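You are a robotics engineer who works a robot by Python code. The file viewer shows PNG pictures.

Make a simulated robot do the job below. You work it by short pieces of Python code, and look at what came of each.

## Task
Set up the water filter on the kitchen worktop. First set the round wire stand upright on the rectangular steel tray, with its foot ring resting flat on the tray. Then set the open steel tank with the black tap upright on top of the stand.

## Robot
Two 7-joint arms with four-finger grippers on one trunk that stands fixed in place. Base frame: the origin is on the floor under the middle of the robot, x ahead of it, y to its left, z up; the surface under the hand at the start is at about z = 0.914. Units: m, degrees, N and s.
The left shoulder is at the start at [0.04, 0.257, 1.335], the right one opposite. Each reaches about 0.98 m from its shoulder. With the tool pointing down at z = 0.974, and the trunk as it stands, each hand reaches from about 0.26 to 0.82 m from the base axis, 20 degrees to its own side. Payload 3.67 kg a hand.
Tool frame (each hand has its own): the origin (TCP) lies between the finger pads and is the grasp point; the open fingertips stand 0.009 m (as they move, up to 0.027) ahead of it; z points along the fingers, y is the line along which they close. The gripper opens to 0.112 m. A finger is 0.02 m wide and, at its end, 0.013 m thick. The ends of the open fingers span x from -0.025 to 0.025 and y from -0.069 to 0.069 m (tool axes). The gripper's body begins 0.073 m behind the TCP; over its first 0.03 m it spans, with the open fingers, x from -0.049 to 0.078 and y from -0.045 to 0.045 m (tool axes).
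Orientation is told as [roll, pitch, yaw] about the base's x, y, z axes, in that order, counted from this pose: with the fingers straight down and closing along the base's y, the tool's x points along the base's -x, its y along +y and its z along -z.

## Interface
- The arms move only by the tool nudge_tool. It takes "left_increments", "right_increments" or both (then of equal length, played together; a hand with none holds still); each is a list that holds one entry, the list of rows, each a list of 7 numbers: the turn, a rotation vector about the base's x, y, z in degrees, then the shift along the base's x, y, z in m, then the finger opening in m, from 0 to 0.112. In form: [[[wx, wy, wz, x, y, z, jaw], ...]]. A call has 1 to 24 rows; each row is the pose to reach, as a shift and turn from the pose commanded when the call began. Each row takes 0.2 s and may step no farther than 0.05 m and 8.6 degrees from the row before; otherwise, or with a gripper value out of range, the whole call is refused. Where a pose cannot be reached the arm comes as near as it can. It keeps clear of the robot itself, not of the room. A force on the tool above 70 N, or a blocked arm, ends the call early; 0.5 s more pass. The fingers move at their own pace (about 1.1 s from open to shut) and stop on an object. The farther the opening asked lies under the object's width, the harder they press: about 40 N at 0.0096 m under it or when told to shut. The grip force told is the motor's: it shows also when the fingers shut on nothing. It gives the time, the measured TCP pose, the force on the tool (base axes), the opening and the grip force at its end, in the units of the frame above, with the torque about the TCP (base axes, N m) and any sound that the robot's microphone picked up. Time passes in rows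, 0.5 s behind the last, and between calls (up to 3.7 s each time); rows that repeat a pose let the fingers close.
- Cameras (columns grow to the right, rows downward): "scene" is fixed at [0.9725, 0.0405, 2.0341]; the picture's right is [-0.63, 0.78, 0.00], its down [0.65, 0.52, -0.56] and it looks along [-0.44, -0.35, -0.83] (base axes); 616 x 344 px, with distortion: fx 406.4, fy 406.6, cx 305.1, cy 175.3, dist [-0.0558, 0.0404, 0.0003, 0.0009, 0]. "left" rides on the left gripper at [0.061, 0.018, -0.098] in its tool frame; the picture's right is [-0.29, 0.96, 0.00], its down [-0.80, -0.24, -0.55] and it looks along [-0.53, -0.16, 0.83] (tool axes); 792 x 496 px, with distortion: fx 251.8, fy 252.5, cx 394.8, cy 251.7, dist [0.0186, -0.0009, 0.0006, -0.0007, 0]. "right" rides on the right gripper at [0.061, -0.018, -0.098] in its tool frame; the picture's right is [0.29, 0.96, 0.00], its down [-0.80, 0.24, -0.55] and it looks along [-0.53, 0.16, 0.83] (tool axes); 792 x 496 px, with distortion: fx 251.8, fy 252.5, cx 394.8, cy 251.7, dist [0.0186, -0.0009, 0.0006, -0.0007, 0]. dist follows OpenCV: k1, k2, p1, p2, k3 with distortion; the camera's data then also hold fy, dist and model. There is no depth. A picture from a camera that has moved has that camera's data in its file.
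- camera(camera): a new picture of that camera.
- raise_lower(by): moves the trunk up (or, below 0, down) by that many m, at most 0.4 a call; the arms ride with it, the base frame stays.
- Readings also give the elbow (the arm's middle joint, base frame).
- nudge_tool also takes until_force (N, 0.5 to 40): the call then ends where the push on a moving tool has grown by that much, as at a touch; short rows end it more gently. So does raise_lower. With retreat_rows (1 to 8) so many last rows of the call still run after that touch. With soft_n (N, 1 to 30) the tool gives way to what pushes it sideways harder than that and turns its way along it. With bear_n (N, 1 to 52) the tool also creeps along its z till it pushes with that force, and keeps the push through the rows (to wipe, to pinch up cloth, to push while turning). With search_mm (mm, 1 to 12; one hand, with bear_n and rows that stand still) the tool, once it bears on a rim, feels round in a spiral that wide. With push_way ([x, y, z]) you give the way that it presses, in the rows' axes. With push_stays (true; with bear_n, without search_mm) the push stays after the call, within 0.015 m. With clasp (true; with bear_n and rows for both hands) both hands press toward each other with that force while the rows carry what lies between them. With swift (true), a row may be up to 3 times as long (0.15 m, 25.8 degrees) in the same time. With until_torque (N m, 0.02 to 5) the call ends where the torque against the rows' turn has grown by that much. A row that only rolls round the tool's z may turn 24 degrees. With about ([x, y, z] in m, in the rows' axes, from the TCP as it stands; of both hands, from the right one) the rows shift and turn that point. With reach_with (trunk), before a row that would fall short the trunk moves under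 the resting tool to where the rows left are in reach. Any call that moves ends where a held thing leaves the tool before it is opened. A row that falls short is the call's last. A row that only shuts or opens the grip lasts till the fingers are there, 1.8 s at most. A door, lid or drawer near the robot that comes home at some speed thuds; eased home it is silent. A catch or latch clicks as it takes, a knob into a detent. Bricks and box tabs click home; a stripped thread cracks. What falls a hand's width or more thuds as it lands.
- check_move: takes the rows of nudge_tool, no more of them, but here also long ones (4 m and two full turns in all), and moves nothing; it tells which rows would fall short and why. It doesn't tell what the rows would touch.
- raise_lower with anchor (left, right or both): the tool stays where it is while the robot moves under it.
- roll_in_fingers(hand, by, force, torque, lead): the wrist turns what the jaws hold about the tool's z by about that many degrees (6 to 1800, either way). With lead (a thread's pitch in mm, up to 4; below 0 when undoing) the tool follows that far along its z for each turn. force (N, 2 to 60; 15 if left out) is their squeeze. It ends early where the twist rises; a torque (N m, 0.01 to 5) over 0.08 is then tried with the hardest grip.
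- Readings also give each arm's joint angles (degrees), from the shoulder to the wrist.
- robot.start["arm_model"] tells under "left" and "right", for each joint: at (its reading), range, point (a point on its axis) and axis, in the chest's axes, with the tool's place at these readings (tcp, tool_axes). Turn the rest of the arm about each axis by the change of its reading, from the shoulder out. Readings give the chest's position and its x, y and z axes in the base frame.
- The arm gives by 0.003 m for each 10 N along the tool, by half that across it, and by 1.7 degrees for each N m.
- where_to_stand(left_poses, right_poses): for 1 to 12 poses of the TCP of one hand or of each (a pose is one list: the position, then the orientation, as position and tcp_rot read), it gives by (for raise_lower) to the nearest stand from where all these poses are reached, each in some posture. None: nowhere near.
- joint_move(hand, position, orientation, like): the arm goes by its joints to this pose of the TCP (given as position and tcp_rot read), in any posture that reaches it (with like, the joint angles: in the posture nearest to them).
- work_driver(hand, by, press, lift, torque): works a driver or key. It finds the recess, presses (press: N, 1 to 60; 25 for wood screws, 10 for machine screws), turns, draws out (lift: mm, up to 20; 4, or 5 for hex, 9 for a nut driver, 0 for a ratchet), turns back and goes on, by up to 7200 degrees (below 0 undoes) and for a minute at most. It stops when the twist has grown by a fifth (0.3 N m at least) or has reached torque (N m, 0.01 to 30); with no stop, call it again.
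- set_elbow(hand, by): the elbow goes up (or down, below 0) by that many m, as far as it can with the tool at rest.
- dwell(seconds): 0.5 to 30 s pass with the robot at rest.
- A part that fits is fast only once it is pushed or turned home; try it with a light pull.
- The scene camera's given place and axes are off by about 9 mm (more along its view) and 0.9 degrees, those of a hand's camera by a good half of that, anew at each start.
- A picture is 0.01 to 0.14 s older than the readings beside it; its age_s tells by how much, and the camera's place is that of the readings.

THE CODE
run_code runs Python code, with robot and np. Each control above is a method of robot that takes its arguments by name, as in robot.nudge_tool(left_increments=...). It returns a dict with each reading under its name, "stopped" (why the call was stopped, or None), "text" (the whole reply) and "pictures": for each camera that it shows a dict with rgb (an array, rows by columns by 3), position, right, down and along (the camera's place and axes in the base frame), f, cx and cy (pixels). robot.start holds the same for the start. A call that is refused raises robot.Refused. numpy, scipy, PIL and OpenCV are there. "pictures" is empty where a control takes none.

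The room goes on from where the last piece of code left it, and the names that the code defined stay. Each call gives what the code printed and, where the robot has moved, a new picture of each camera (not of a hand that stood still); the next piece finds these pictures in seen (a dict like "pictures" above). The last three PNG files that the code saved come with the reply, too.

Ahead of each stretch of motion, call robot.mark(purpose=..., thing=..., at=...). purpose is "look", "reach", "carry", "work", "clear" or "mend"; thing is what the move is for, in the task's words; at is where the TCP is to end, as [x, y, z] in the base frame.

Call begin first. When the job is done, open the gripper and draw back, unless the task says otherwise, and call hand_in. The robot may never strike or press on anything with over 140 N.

Request:
begin()

```text
The code runs in /workdir/runs/start0.
time_s: 0.0
left_position: [0.4288, -0.0439, 1.4596]
left_tcp_rot: [0.1, 0.1, 0.0]
left_force: [-0.1, -0.6, 0.3]
left_ft_torque: [0.0, 0.0, 0.0]
left_width: 0.1121
left_gripper_force: 0.0
left_joint angles: [116.2, 13.3, -70.5, 85.6, -64.1, 115.1, -97.3]
left_elbow: [0.3479, 0.3063, 1.4989]
right_position: [0.374, -0.4782, 1.3504]
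right_tcp_rot: [0.0, 0.0, 0.0]
right_force: [-0.4, -0.5, 0.6]
right_ft_torque: [0.0, -0.03, -0.02]
right_width: 0.112
right_gripper_force: 0.0
right_joint angles: [35.7, 103.5, -6.8, 114.8, 113.6, -111.1, 24.1]
right_elbow: [0.0197, -0.6011, 1.4165]
trunk travel left (down, up): [-0.455, 0.059]
chest position: [0.0057, -0.0034, 1.3328]
chest axes: [[1.0, 0.0002, -0.0035], [-0.0002, 1.0, 0.0022], [0.0035, -0.0022, 1.0]]
at 0 s; pictures: scene, right, left
```

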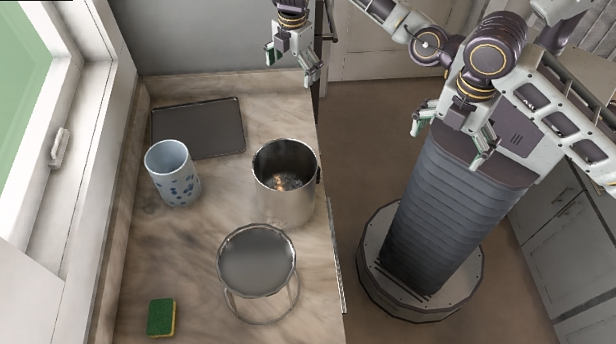

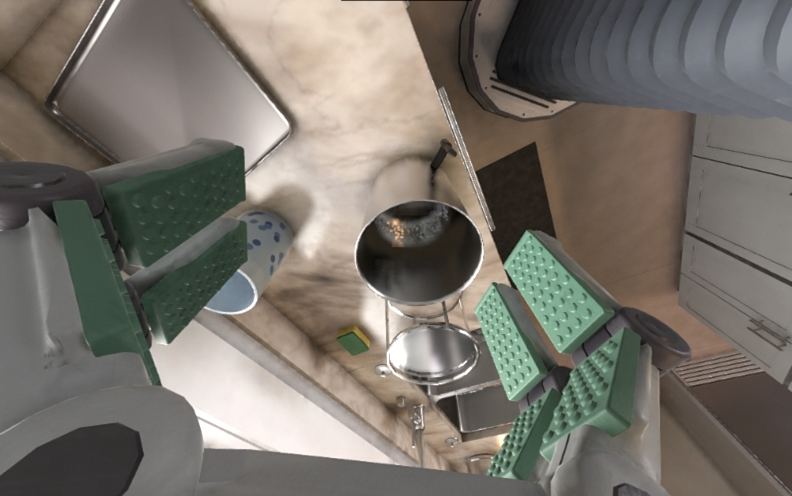

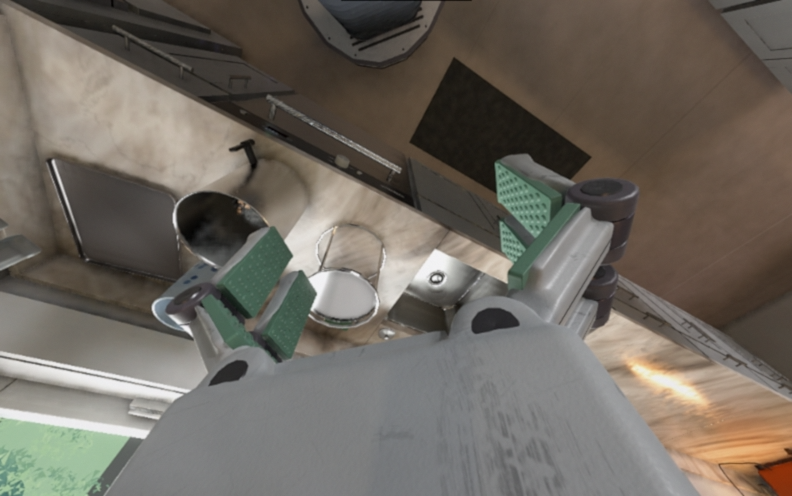

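```python
import numpy as np, cv2
from PIL import Image
S=robot.start
print(S.keys())
P=S['pictures']
for k,v in P.items():
    print(k,{a:(b if a!='rgb' else b.shape) for a,b in v.items()})
print(S['arm_model'])
def crop(p,box,s,name):
    im=Image.fromarray(p['rgb']).crop(box)
    im=im.resize((im.width*s,im.height*s),Image.BICUBIC); im.save(name)
crop(P['scene'],(120,70,360,344),4,'a.png')
crop(P['right'],(300,110,540,410),4,'b.png')
crop(P['left'],(140,120,420,350),4,'c.png')
```

```text
dict_keys(['stopped', 'text', 'time_s', 'left_position', 'left_tcp_rot', 'left_force', 'left_ft_torque', 'left_width', 'left_gripper_force', 'left_joint angles', 'left_elbow', 'right_position', 'right_tcp_rot', 'right_force', 'right_ft_torque', 'right_width', 'right_gripper_force', 'right_joint angles', 'right_elbow', 'trunk travel left (down, up)', 'chest position', 'chest axes', 'pictures', 'arm_model'])
scene {'position': array([0.9725, 0.0405, 2.0341]), 'right': array([-0.6274,  0.7787,  0.    ]), 'down': array([ 0.6451,  0.5198, -0.5601]), 'along': array([-0.4362, -0.3514, -0.8284]), 'f': 406.4, 'cx': 305.1, 'cy': 175.3, 'fy': 406.6, 'dist': array([-0.0558,  0.0404,  0.0003,  0.0009,  0.    ]), 'model': 'radial', 'age_s': 0.095, 'rgb': (344, 616, 3)}
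right {'position': array([ 0.3128, -0.4971,  1.4482]), 'right': array([-0.2894,  0.9572,  0.0012]), 'down': array([0.7984, 0.2407, 0.552 ]), 'along': array([ 0.5282,  0.1607, -0.8338]), 'f': 251.8, 'cx': 394.8, 'cy': 251.7, 'fy': 252.5, 'dist': array([ 0.0186, -0.0009,  0.0006, -0.0007,  0.    ]), 'model': 'radial', 'age_s': 0.047, 'rgb': (496, 792, 3)}
left {'position': array([ 0.3668, -0.027 ,  1.556 ]), 'right': array([2.891e-01, 9.573e-01, 1.000e-04]), 'down': array([ 0.7983, -0.2412,  0.5517]), 'along': array([ 0.5282, -0.1595, -0.834 ]), 'f': 251.8, 'cx': 394.8, 'cy': 251.7, 'fy': 252.5, 'dist': array([ 0.0186, -0.0009,  0.0006, -0.0007,  0.    ]), 'model': 'radial', 'age_s': 0.037, 'rgb': (496, 792, 3)}
{'left': {'at': [116.2, 13.25, -70.55, 85.56, -64.06, 115.15, -97.32], 'range': [[-66.0, 170.0], [-23.0, 147.0], [-147.0, 147.0], [2.0, 144.0], [-164.0, 164.0], [-115.0, 115.0], [-172.0, 172.0]], 'point': [[0.0353, 0.184, 0.0007], [0.0353, 0.2594, 0.0005], [0.1272, 0.2837, 0.0461], [0.3432, 0.3107, 0.1652], [0.3857, 0.2058, 0.233], [0.4163, -0.0378, 0.3494], [0.4167, -0.0379, 0.2944]], 'axis': [[0.0, -1.0, 0.0022], [-0.4446, 0.0019, 0.8957], [-0.8719, -0.2302, -0.4323], [0.4876, -0.3259, -0.81], [-0.1129, 0.8964, -0.4286], [0.9918, 0.1276, 0.0056], [-0.0061, 0.0033, 1.0]], 'slides': [False, False, False, False, False, False, False], 'tcp': [0.4177, -0.0385, 0.1279], 'tool_axes': [[-1.0, -0.0002, -0.0061], [-0.0002, 1.0, -0.0033], [0.0061, -0.0033, -1.0]]}, 'right': {'at': [35.69, 103.54, -6.78, 114.75, 113.64, -111.12, 24.1], 'range': [[-66.0, 170.0], [-23.0, 147.0], [-147.0, 147.0], [2.0, 144.0], [-164.0, 164.0], [-115.0, 115.0], [-172.0, 172.0]], 'point': [[0.0353, -0.1782, 0.0014], [0.0353, -0.2537, 0.0016], [0.0208, -0.3561, 0.0218], [0.0153, -0.5961, 0.0848],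 [0.1316, -0.576, 0.1436], [0.3623, -0.4721, 0.2425], [0.3626, -0.4723, 0.1875]], 'axis': [[0.0, -1.0, 0.0022], [-0.8101, -0.0013, -0.5862], [-0.1372, -0.9718, 0.1917], [-0.4703, 0.2343, 0.8509], [0.8491, 0.3828, 0.3639], [0.4088, -0.9126, 0.006], [0.0059, -0.0039, -1.0]], 'slides': [False, False, False, False, False, False, False], 'tcp': [0.3636, -0.4729, 0.021], 'tool_axes': [[-1.0, -0.0005, -0.0059], [-0.0005, 1.0, -0.0039], [0.0059, -0.0039, -1.0]]}}
at 0 s; pictures: a.png, b.png, c.png
```

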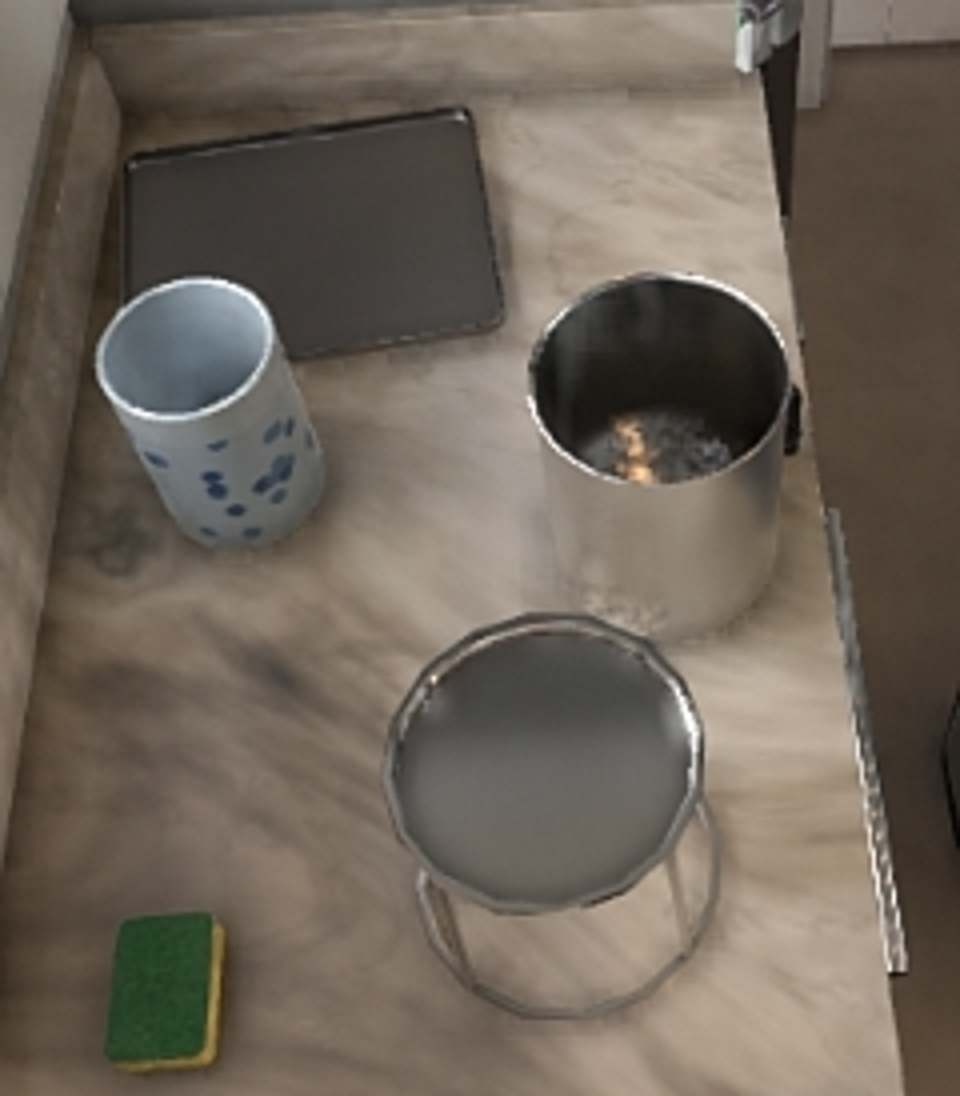

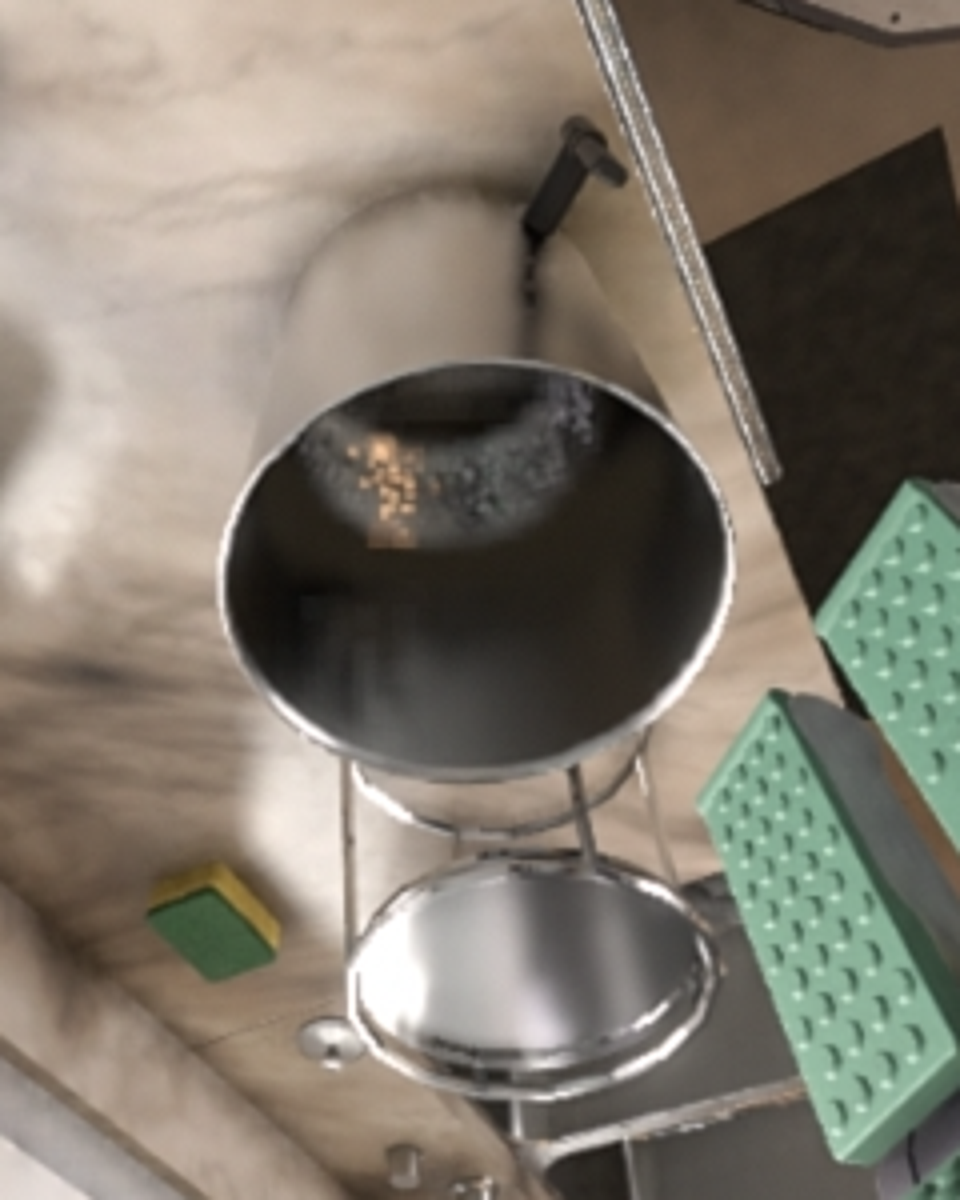

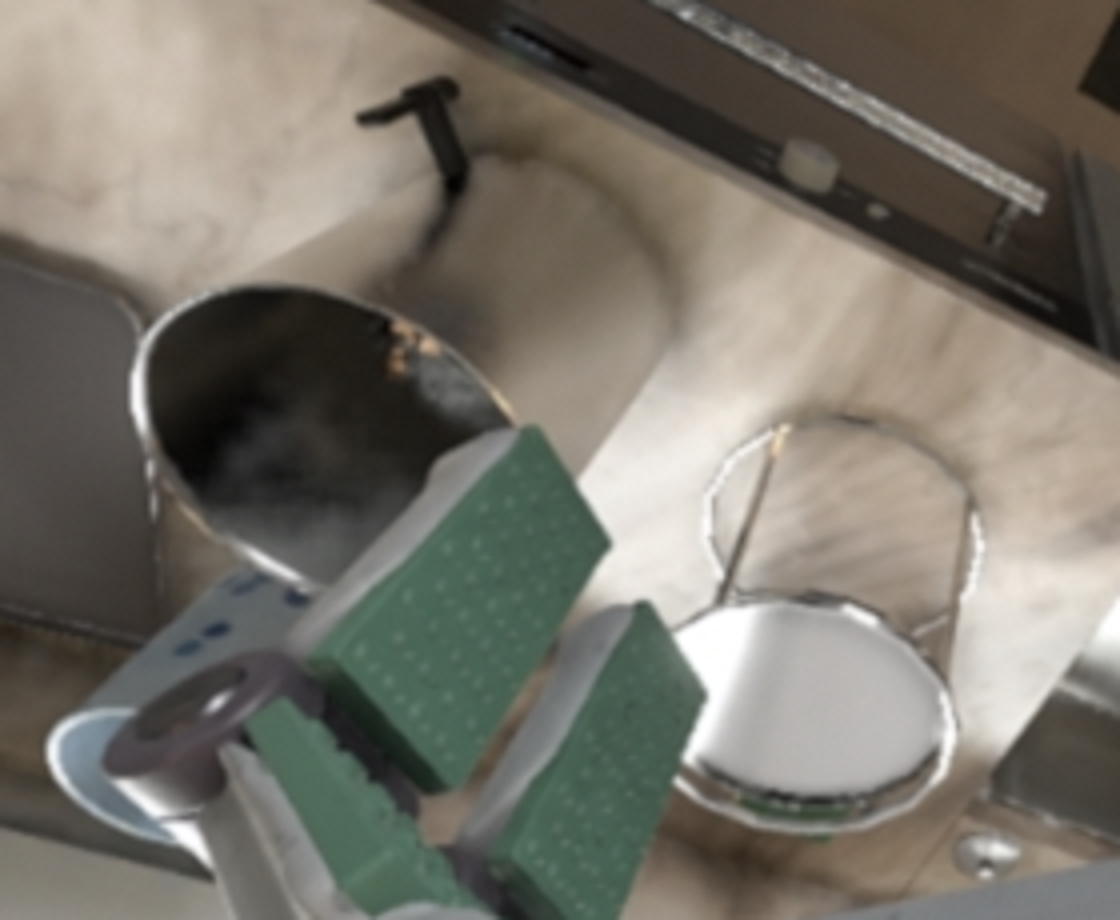

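```python
from scipy.optimize import least_squares
from scipy.spatial.transform import Rotation as Rot
def KD(p):
    return np.array([[p['f'],0,p['cx']],[0,p.get('fy',p['f']),p['cy']],[0,0,1]]),np.array(p['dist'],float)
def Rc(p): return np.array([p['right'],p['down'],p['along']])
def ray(p,uv):
    K,D=KD(p)
    uv=np.array(uv,float).reshape(-1,1,2)
    n=cv2.undistortPoints(uv,K,D).reshape(-1,2)
    d=np.c_[n,np.ones(len(n))]@Rc(p)
    return d/np.linalg.norm(d,axis=1,keepdims=True)
def onz(p,uv,z):
    d=ray(p,uv);o=np.array(p['position'])
    return o+d*((z-o[2])/d[:,2])[:,None]
def proj(p,X):
    K,D=KD(p)
    Xc=(np.array(X,float).reshape(-1,3)-p['position'])@Rc(p).T
    return cv2.projectPoints(Xc,np.zeros(3),np.zeros(3),K,D)[0].reshape(-1,2)
def tri(obs):
    A=np.zeros((3,3));b=np.zeros(3)
    for p,uv in obs:
        d=ray(p,uv)[0];M=np.eye(3)-np.outer(d,d);A+=M;b+=M@p['position']
    X=np.linalg.solve(A,b)
    return X,[ (proj(p,X)[0]-uv).round(1) for p,uv in obs]
def un(pts,box,s): return (np.array(pts,float)+0.5)/s-0.5+np.array(box[:2])
sc=lambda q:un(q,(120,70),4); rr=lambda q:un(q,(300,110),4); ll=lambda q:un(q,(140,120),4)
def fitc(obs,x0,z=None):
    def res(x):
        zz=x[3] if z is None else z
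        return np.concatenate([np.linalg.norm(onz(p,uv,zz)[:,:2]-x[:2],axis=1)-x[2] for p,uv in obs])
    r=least_squares(res,x0 if z is None else x0[:3]); return r.x.round(4),np.std(r.fun).round(4)
tank=[(P['scene'],sc([(531,375),(560,317),(610,281),(665,273),(730,290),(777,330),(792,380),(772,430),(720,470),(650,485),(590,473),(545,430)])),
(P['right'],rr([(221,580),(245,490),(310,420),(400,373),(490,361),(580,376),(660,418),(715,480),(732,550),(712,640),(640,722),(560,762),(470,775),(380,763),(300,725),(240,655)])),
(P['left'],ll([(136,400),(150,335),(200,297),(260,285),(330,293),(400,320),(470,370),(515,420),(160,470),(215,535),(290,580)]))]
print('tank',fitc(tank,[.5,-.3,.08,1.1]))
for i in range(3): print(fitc([tank[j] for j in range(3) if j!=i],[.5,-.3,.08,1.1]))
top=[(P['scene'],sc([(387,775),(400,715),(440,660),(490,627),(550,615),(610,627),(660,655),(692,705),(702,760),(690,815),(652,865),(595,898),(530,910),(465,898),(415,860)])),
(P['right'],rr([(351,990),(375,925),(440,875),(530,853),(610,860),(680,895),(716,965),(690,1030),(620,1080),(530,1097),(450,1087),(380,1050)])),
(P['left'],ll([(730,600),(800,595),(860,610),(920,660),(950,720),(940,780),(890,818),(820,830),(750,820),(690,790)]))]
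print('top',fitc(top,[.6,-.1,.08,1.1]))
for i in range(3): print(fitc([top[j] for j in range(3) if j!=i],[.5,-.3,.08,1.1]))
foot=[(P['scene'],sc([(420,890),(435,945),(475,990),(530,1014),(590,1010),(650,985),(695,940),(717,880),(712,825)])),
(P['right'],rr([(360,780),(400,812),(460,832),(530,828),(600,800),(640,750)])),
(P['left'],ll([(720,580),(706,520),(725,470),(780,430),(840,418),(910,437),(965,485),(980,545),(965,600)]))]
print('foot',fitc(foot,[.6,-.1,.08,.92]))
for i in range(3): print(fitc([foot[i]],[.5,-.3,.08,1.1],z=.917))
print(onz(P['scene'],sc([(125,157),(468,107),(505,325),(295,360)]),.925))
print(onz(P['right'],[(46,104),(293,128),(248,170),(193,0),(88,0)],.925))
print('mug',fitc([(P['scene'],sc([(100,360),(130,305),(200,280),(255,297),(274,340),(245,395),(180,418),(120,400)])),(P['right'],[(256,290),(250,307),(230,314),(210,309),(245,278)])],[.7,-.5,.05,1.1]))
crop(P['right'],(20,0,320,320),4,'a.png')
crop(P['right'],(370,290,500,400),8,'b.png')
crop(P['scene'],(205,210,315,335),8,'c.png')
```

```text
tank (array([ 0.5071, -0.401 ,  0.09  ,  1.1424]), np.float64(0.0036))
(array([ 0.5097, -0.3997,  0.0921,  1.1394]), np.float64(0.0027))
(array([ 0.5035, -0.4078,  0.0881,  1.1337]), np.float64(0.0019))
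(array([ 0.5072, -0.4028,  0.09  ,  1.1457]), np.float64(0.0025))
top (array([ 0.7477, -0.2817,  0.0962,  1.121 ]), np.float64(0.008))
(array([ 0.7374, -0.2788,  0.0967,  1.1271]), np.float64(0.0077))
(array([ 0.7489, -0.2915,  0.0969,  1.104 ]), np.float64(0.0031))
(array([ 0.7512, -0.2845,  0.0966,  1.1245]), np.float64(0.005))
foot (array([ 0.7496, -0.2858,  0.1064,  0.9223]), np.float64(0.0056))
(array([ 0.752 , -0.2946,  0.1052]), np.float64(0.0008))
(array([ 0.7543, -0.2787,  0.1083]), np.float64(0.0008))
(array([-1998.6513,   814.7721,  2159.1054]), np.float64(0.0554))
[[ 0.51713173 -1.0678894   0.925     ]
 [ 0.26969174 -0.86080362  0.925     ]
 [ 0.43738209 -0.65224765  0.925     ]
 [ 0.57670957 -0.76609218  0.925     ]]
[[ 0.52387413 -1.06858304  0.925     ]
 [ 0.43413106 -0.65856814  0.925     ]
 [ 0.53983394 -0.74000032  0.925     ]
 [ 0.30435244 -0.80976866  0.925     ]
 [ 0.35105027 -0.95382235  0.925     ]]
mug (array([ 0.6963, -0.6459,  0.0581,  1.1631]), np.float64(0.0189))
at 0 s; pictures: a.png, b.png, c.png
```

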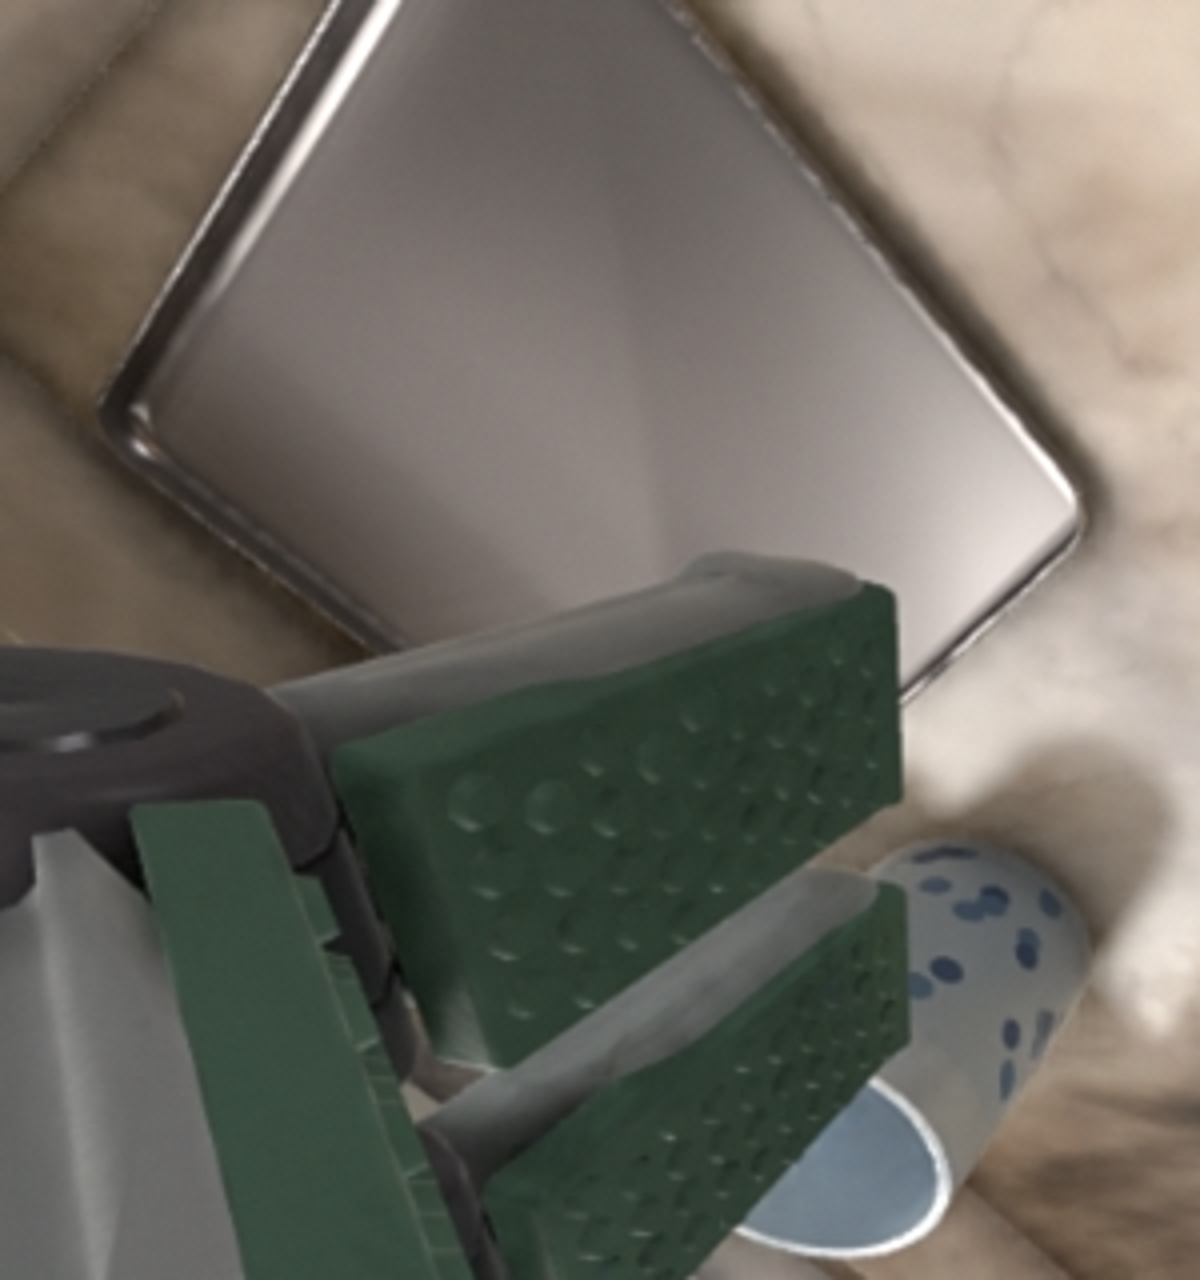

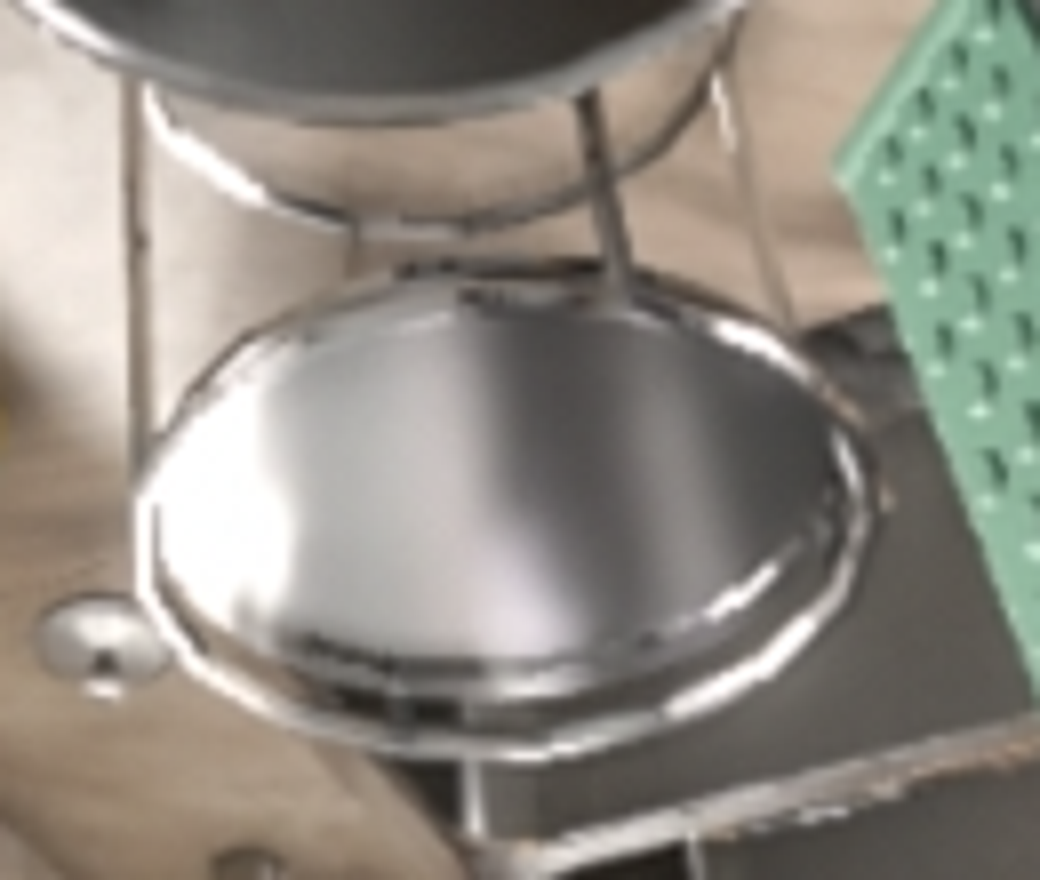

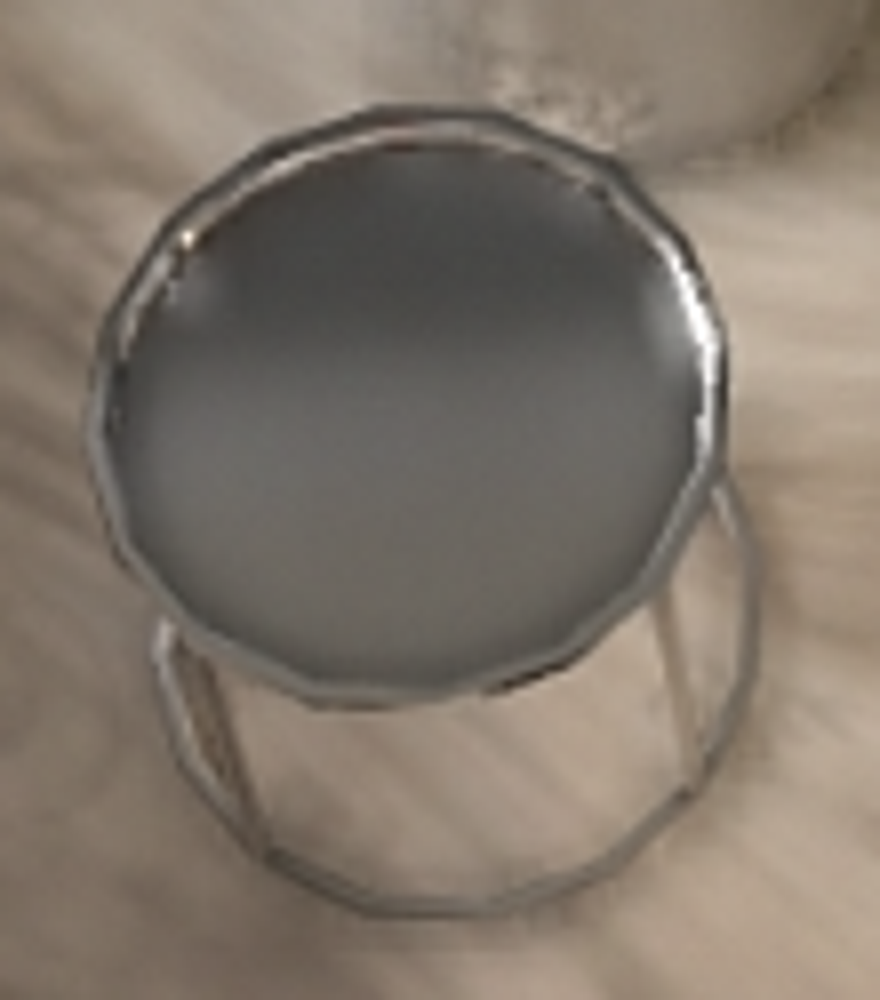

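```python
crop(P['left'],(295,210,405,340),8,'a.png')
crop(P['left'],(30,130,230,340),5,'b.png')
def pert(p,e):
    q=dict(p);R=Rot.from_rotvec(e[3:]).as_matrix()
    q['position']=p['position']+e[:3]
    for k in('right','down','along'):q[k]=R@p[k]
    return q
names=['scene','right','left']
pts=[[('scene',sc([125,157])),('right',np.array([45,103.])),('left',np.array([46,158.]))],
     [('scene',sc([505,325])),('right',np.array([292,128.]))],
     [('scene',sc([162,987])),('right',rr([210,935]))],
     [('right',rr([330,1040])),('left',ll([985,855]))]]
def circ_res(p,uv,c):
    X=onz(p,uv,c[3]);d=X[:,:2]-c[:2];a=np.arctan2(d[:,1],d[:,0])
    Y=np.c_[c[0]+c[2]*np.cos(a),c[1]+c[2]*np.sin(a),np.full(len(a),c[3])]
    Y2=np.c_[c[0]+c[2]*np.cos(a+.01),c[1]+c[2]*np.sin(a+.01),np.full(len(a),c[3])]
    u=proj(p,Y);t=proj(p,Y2)-u;t/=np.linalg.norm(t,axis=1,keepdims=True)
    e=uv-u
    return e[:,0]*t[:,1]-e[:,1]*t[:,0]
def res(x):
    cams={n:pert(P[n],x[6*i:6*i+6]) for i,n in enumerate(names)}
    r=[x[0:3]/.006,x[3:6]/.009,x[6:9]/.003,x[9:12]/.005,x[12:15]/.003,x[15:18]/.005]
    for j,o in enumerate([tank,top,foot]):
        c=x[18+4*j:22+4*j]
        for n,(p,uv) in zip(names,o): r.append(circ_res(cams[n],uv,c)/.7)
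    r.append([(x[29]-.917)/.002])
    for j,o in enumerate(pts):
        X=x[30+3*j:33+3*j]
        for n,uv in o:r.append((proj(cams[n],X)[0]-uv)/1.)
    return np.concatenate(r)
x0=np.r_[np.zeros(18),.507,-.4,.09,1.14,.75,-.28,.096,1.11,.75,-.28,.106,.917,np.concatenate([tri([(P[n],uv) for n,uv in o])[0] for o in pts])]
r=least_squares(res,x0);x=r.x
np.set_printoptions(suppress=True,precision=4,linewidth=150)
print(x[:18].reshape(3,6));print(x[18:30].reshape(3,4));print(x[30:].reshape(-1,3));print(r.fun.round(1))
C0={n:pert(P[n],x[6*i:6*i+6]) for i,n in enumerate(names)}
```

```text
[[ 0.0246 -0.0128  0.0404  0.0159 -0.01   -0.0328]
 [ 0.0261  0.0268  0.0155  0.0178  0.0573 -0.1097]
 [-0.0322 -0.0236 -0.0207 -0.03   -0.0588  0.0964]]
[[ 0.5192 -0.3936  0.0868  1.1637]
 [ 0.7697 -0.2914  0.0983  1.1174]
 [ 0.7734 -0.2883  0.1049  0.9149]]
[[ 0.4455 -1.1911  0.7688]
 [ 0.4201 -0.6512  0.8901]
 [ 1.0121 -0.4642  0.9108]
 [ 1.3806 -0.3166  0.7565]]
[  4.1  -2.1   6.7   1.8  -1.1  -3.6   8.7   8.9   5.2   3.6  11.5 -21.9 -10.7  -7.9  -6.9  -6.  -11.8  19.3  -1.1   0.9   0.4   1.    1.5   0.2
  -1.3  -1.2  -1.2  -2.1  -3.3  -2.   -2.1  -3.1  -1.9  -1.8  -1.1  -1.   -2.2  -4.5  -4.2  -2.9  -0.1   1.9   4.    4.3   2.8   0.2   1.7   3.5
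   4.1   3.5   3.1   3.2   4.2   4.5  -0.6  -2.2  -1.5   1.5   1.4   1.   -0.   -0.3   0.   -1.2  -0.7  -0.6  -0.5   0.8   2.2   2.4   1.4   0.9
  -2.6  -0.8   0.7   2.9   5.1   7.3   5.5   1.   -1.9  -2.   -2.   -2.8  -4.3  -6.6  -7.2  -3.8  -2.2  -2.7  -1.8  -0.3   0.8   2.7  -1.5  -1.3
  -0.6  -0.    1.7   1.1  -0.2  -1.3  -1.7  -0.1   2.4   3.    3.1   0.9   0.1  -3.9  -0.2   2.2   2.3   0.3  -0.3  -0.9  -0.7  -3.8  -1.1   3.
   2.6   2.4 -19.8   6.4  28.3   3.1   1.3  -1.7   0.7  -0.7  -0.3   0.8  -0.3  -0.9   3.7   0.1  -4.5]
at 0 s; pictures: a.png, b.png
```

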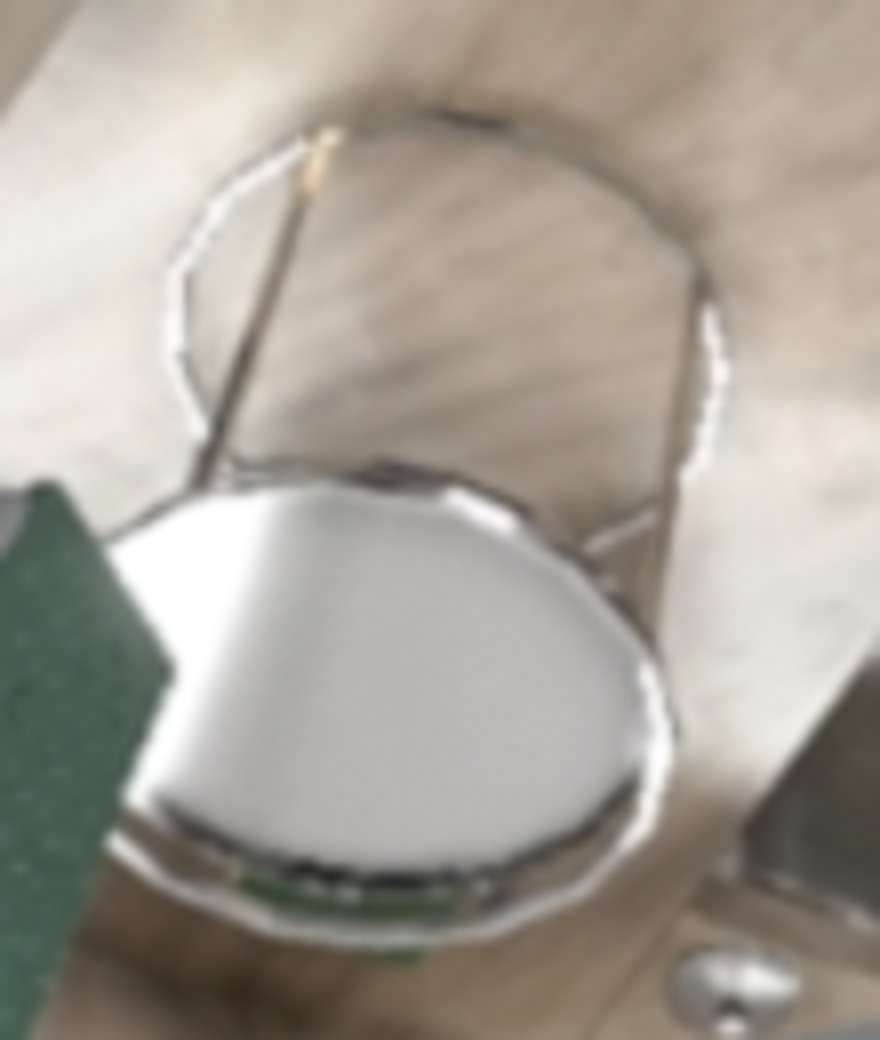

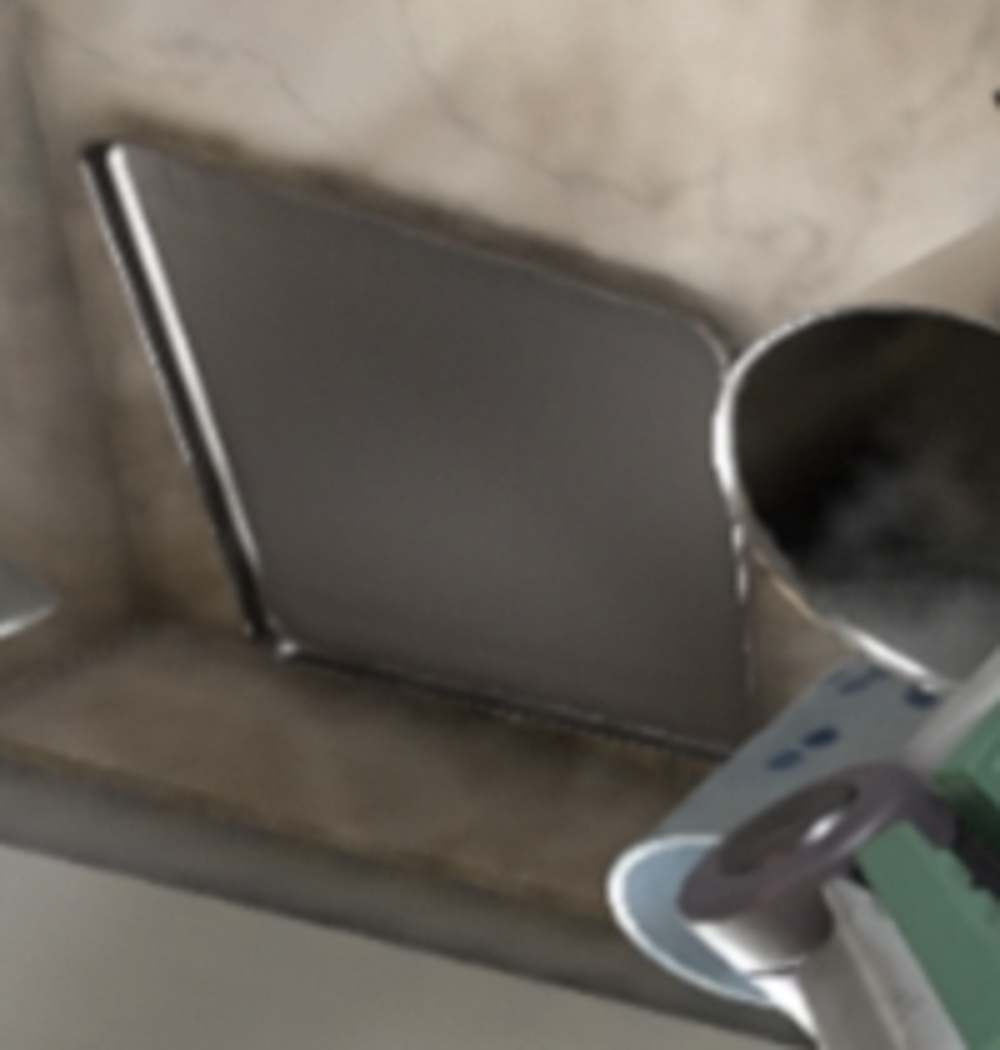

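```python
l5=lambda q:un(q,(30,130),5); l8=lambda q:un(q,(295,210),8); r8=lambda q:un(q,(370,290),8); s8=lambda q:un(q,(205,210),8)
pts=[[('scene',sc([125,157])),('right',np.array([45,103.])),('left',l5([255,645]))],
     [('scene',sc([503,323])),('right',np.array([290.5,128.])),('left',l5([712,330]))],
     [('scene',sc([468,108])),('left',l5([85,150]))],
     [('scene',sc([162,987])),('right',rr([210,935]))],
     [('scene',s8([695,785])),('left',l8([325,135]))],
     [('scene',s8([265,850])),('left',l8([698,265]))],
     ]
x0=np.r_[np.zeros(18),.507,-.4,.09,1.14,.75,-.28,.096,1.11,.75,-.28,.106,.917,np.concatenate([tri([(P[n],uv) for n,uv in o])[0] for o in pts])]
print([tri([(P[n],uv) for n,uv in o]) for o in pts])
print('legs scene',onz(P['scene'],s8([[695,785],[265,850]]),.917))
print('legs left',onz(P['left'],l8([[325,135],[698,265]]),.917))
print('legs right',onz(P['right'],r8([[355,230],[715,50]]),.917))
```

```text
[(array([ 0.5202, -1.0659,  0.9228]), [array([-0.1,  1.1]), array([ 3.4, -0.9]), array([-3.4,  1.3])]), (array([ 0.4349, -0.6622,  0.9152]), [array([-0.7,  0.3]), array([ 2.2, -0.9]), array([-1.3,  0.5])]), (array([ 0.2799, -0.8484,  0.9348]), [array([0.1, 0.8]), array([-2.4, -0.2])]), (array([ 0.9896, -0.4317,  0.9538]), [array([0.8, 0.3]), array([-0.7,  0.3])]), (array([ 0.7024, -0.2727,  0.798 ]), [array([-10.4, -17.5]), array([18.5, -1.8])]), (array([ 0.8359, -0.2747,  0.7546]), [array([15.1, 11.9]), array([-13.8,   6.9])])]
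legs scene [[ 0.7475 -0.1888  0.917 ]
 [ 0.8561 -0.2877  0.917 ]]
legs left [[ 0.6399 -0.2869  0.917 ]
 [ 0.7297 -0.1769  0.917 ]]
legs right [[ 0.8657 -0.2681  0.917 ]
 [ 0.7406 -0.1756  0.917 ]]
at 0 s; pictures: none, as the robot has not moved
```

```python
pts=pts[:4]+[[('scene',s8([695,785])),('left',l8([698,265])),('right',r8([715,50]))],[('scene',s8([265,850])),('right',r8([355,230]))]]
x0=np.r_[np.zeros(18),.507,-.4,.09,1.14,.75,-.28,.096,1.11,.75,-.28,.106,.917,np.concatenate([tri([(P[n],uv) for n,uv in o])[0] for o in pts])]
r=least_squares(res,x0);x=r.x
print(x[:18].reshape(3,6));print(x[18:30].reshape(3,4));print(x[30:].reshape(-1,3));print(r.fun.round(1))
E={n:x[6*i:6*i+6].copy() for i,n in enumerate(names)}
C0={n:pert(P[n],x[6*i:6*i+6]) for i,n in enumerate(names)}
# plate
pl=[(C0['scene'],s8([(130,350),(185,255),(280,182),(400,145),(500,150),(580,190),(650,255),(697,350)])),(C0['right'],r8([(170,570),(280,650),(400,685),(520,690),(650,660),(770,585),(835,490)])),(C0['left'],l8([(160,815),(260,860),(380,880),(500,870),(600,815)]))]
print('plate',fitc(pl,[.75,-.28,.09,1.09]))
mug=[(C0['scene'],sc([(100,360),(130,305),(200,280),(255,297),(274,340),(245,395),(180,418),(120,400)])),(C0['right'],un([(875,1080),(925,1125),(947,1180),(925,1230),(850,1253),(780,1245),(740,1228)],(20,0),4)),(C0['left'],l5([(720,840),(660,838),(615,875),(630,930),(690,980),(750,1000)]))]
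print('mug',fitc(mug,[.7,-.65,.055,1.12]))
print('counter edge',onz(C0['scene'],[(310,95),(322,180),(335,260),(344,340)],.914))
print('back corner',onz(C0['scene'],sc([(125,115),(400,100),(750,88),(60,470),(5,870)]),.914))
print('back corner r',onz(C0['right'],[(5,70),(70,5),(100,150)],.914))
print('tap',tri([(C0['right'],rr([580,130])),(C0['left'],ll([440,88]))]),tri([(C0['right'],rr([622,178])),(C0['left'],ll([362,118]))]),tri([(C0['right'],rr([535,230])),(C0['left'],ll([457,180]))]))
Image.fromarray(P['scene']['rgb']).resize((1848,1032),Image.BICUBIC).save('a.png')
Image.fromarray(P['left']['rgb']).resize((1584,992),Image.BICUBIC).save('b.png')
```

```text
[[-0.0038  0.0027  0.0061  0.0034  0.0079  0.0122]
 [ 0.0031  0.0021 -0.007  -0.0103  0.0103 -0.0074]
 [-0.0022 -0.0028  0.0056 -0.0066  0.0033 -0.0015]]
[[ 0.5004 -0.4075  0.0882  1.1463]
 [ 0.7422 -0.2896  0.096   1.1156]
 [ 0.7427 -0.2919  0.1054  0.9169]]
[[ 0.515  -1.07    0.9265]
 [ 0.4297 -0.6639  0.9258]
 [ 0.276  -0.8532  0.9441]
 [ 0.9845 -0.4367  0.9395]
 [ 0.734  -0.1875  0.9097]
 [ 0.847  -0.2832  0.9199]]
[-0.6  0.4  1.   0.4  0.9  1.4  1.   0.7 -2.3 -2.1  2.1 -1.5 -0.7 -0.9  1.9 -1.3  0.7 -0.3  0.5  0.8 -0.9 -0.6 -0.1 -0.6 -0.9  0.2  0.8  0.2 -0.7
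  0.5 -1.6 -1.1  0.4  0.3  0.9  1.1  0.4 -1.3 -1.  -0.6  0.2  0.6  1.3  1.  -0.1 -1.   0.3 -0.2  0.5  0.5  0.4  0.2  0.2 -0.7  0.3  0.1  1.3  0.5
  0.9  0.9  0.3  0.5  1.2  0.2  0.8  0.4 -0.1  0.4  1.1  0.7 -0.6 -0.8  1.3  1.1 -1.1 -2.1 -2.  -0.6  1.2  0.1 -2.2 -2.3 -1.7 -0.8 -0.9 -1.3 -1.3
  1.9  1.8 -0.7 -0.8  0.   0.1  0.2  0.2 -0.4 -0.4 -0.4  1.1  0.9  0.1 -0.2 -0.   0.2  0.7  0.4  0.7 -0.5 -0.  -1.5 -0.1  0.9  1.  -0.5 -0.7 -1.
  0.3 -0.9 -0.   0.5 -0.1 -0.4  0.3  0.6 -0.4 -0.9 -0.6  0.5 -0.2  0.1  0.1  0.   0.  -0.   0.  -0.4 -0.2  0.4 -0.1  0.4 -0.1  0.2  0.4 -0.2 -0.3
  0.2  0.  -0.2  0.1]
plate (array([ 0.7414, -0.2902,  0.088 ,  1.1042]), np.float64(0.003))
mug (array([ 0.6789, -0.7053,  0.062 ,  1.1075]), np.float64(0.0014))
counter edge [[ 0.0678 -0.6652  0.914 ]
 [ 0.3496 -0.3841  0.914 ]
 [ 0.5473 -0.1796  0.914 ]
 [ 0.7118 -0.0245  0.914 ]]
back corner [[ 0.4762 -1.1287  0.914 ]
 [ 0.2914 -0.9368  0.914 ]
 [ 0.0606 -0.6856  0.914 ]
 [ 0.769  -0.8423  0.914 ]
 [ 1.0042 -0.597   0.914 ]]
back corner r [[ 0.4831 -1.1236  0.914 ]
 [ 0.3601 -0.992   0.914 ]
 [ 0.5806 -1.0185  0.914 ]]
tap (array([ 0.3716, -0.3856,  0.9368]), [array([-0.3,  0.6]), array([-0.2, -0.5])]) (array([ 0.3726, -0.3819,  1.0239]), [array([-0.,  0.]), array([-0.,  0.])]) (array([ 0.4162, -0.3937,  0.9578]), [array([-0.5,  1. ]), array([-0.3, -0.8])])
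at 0 s; pictures: a.png, b.png
```

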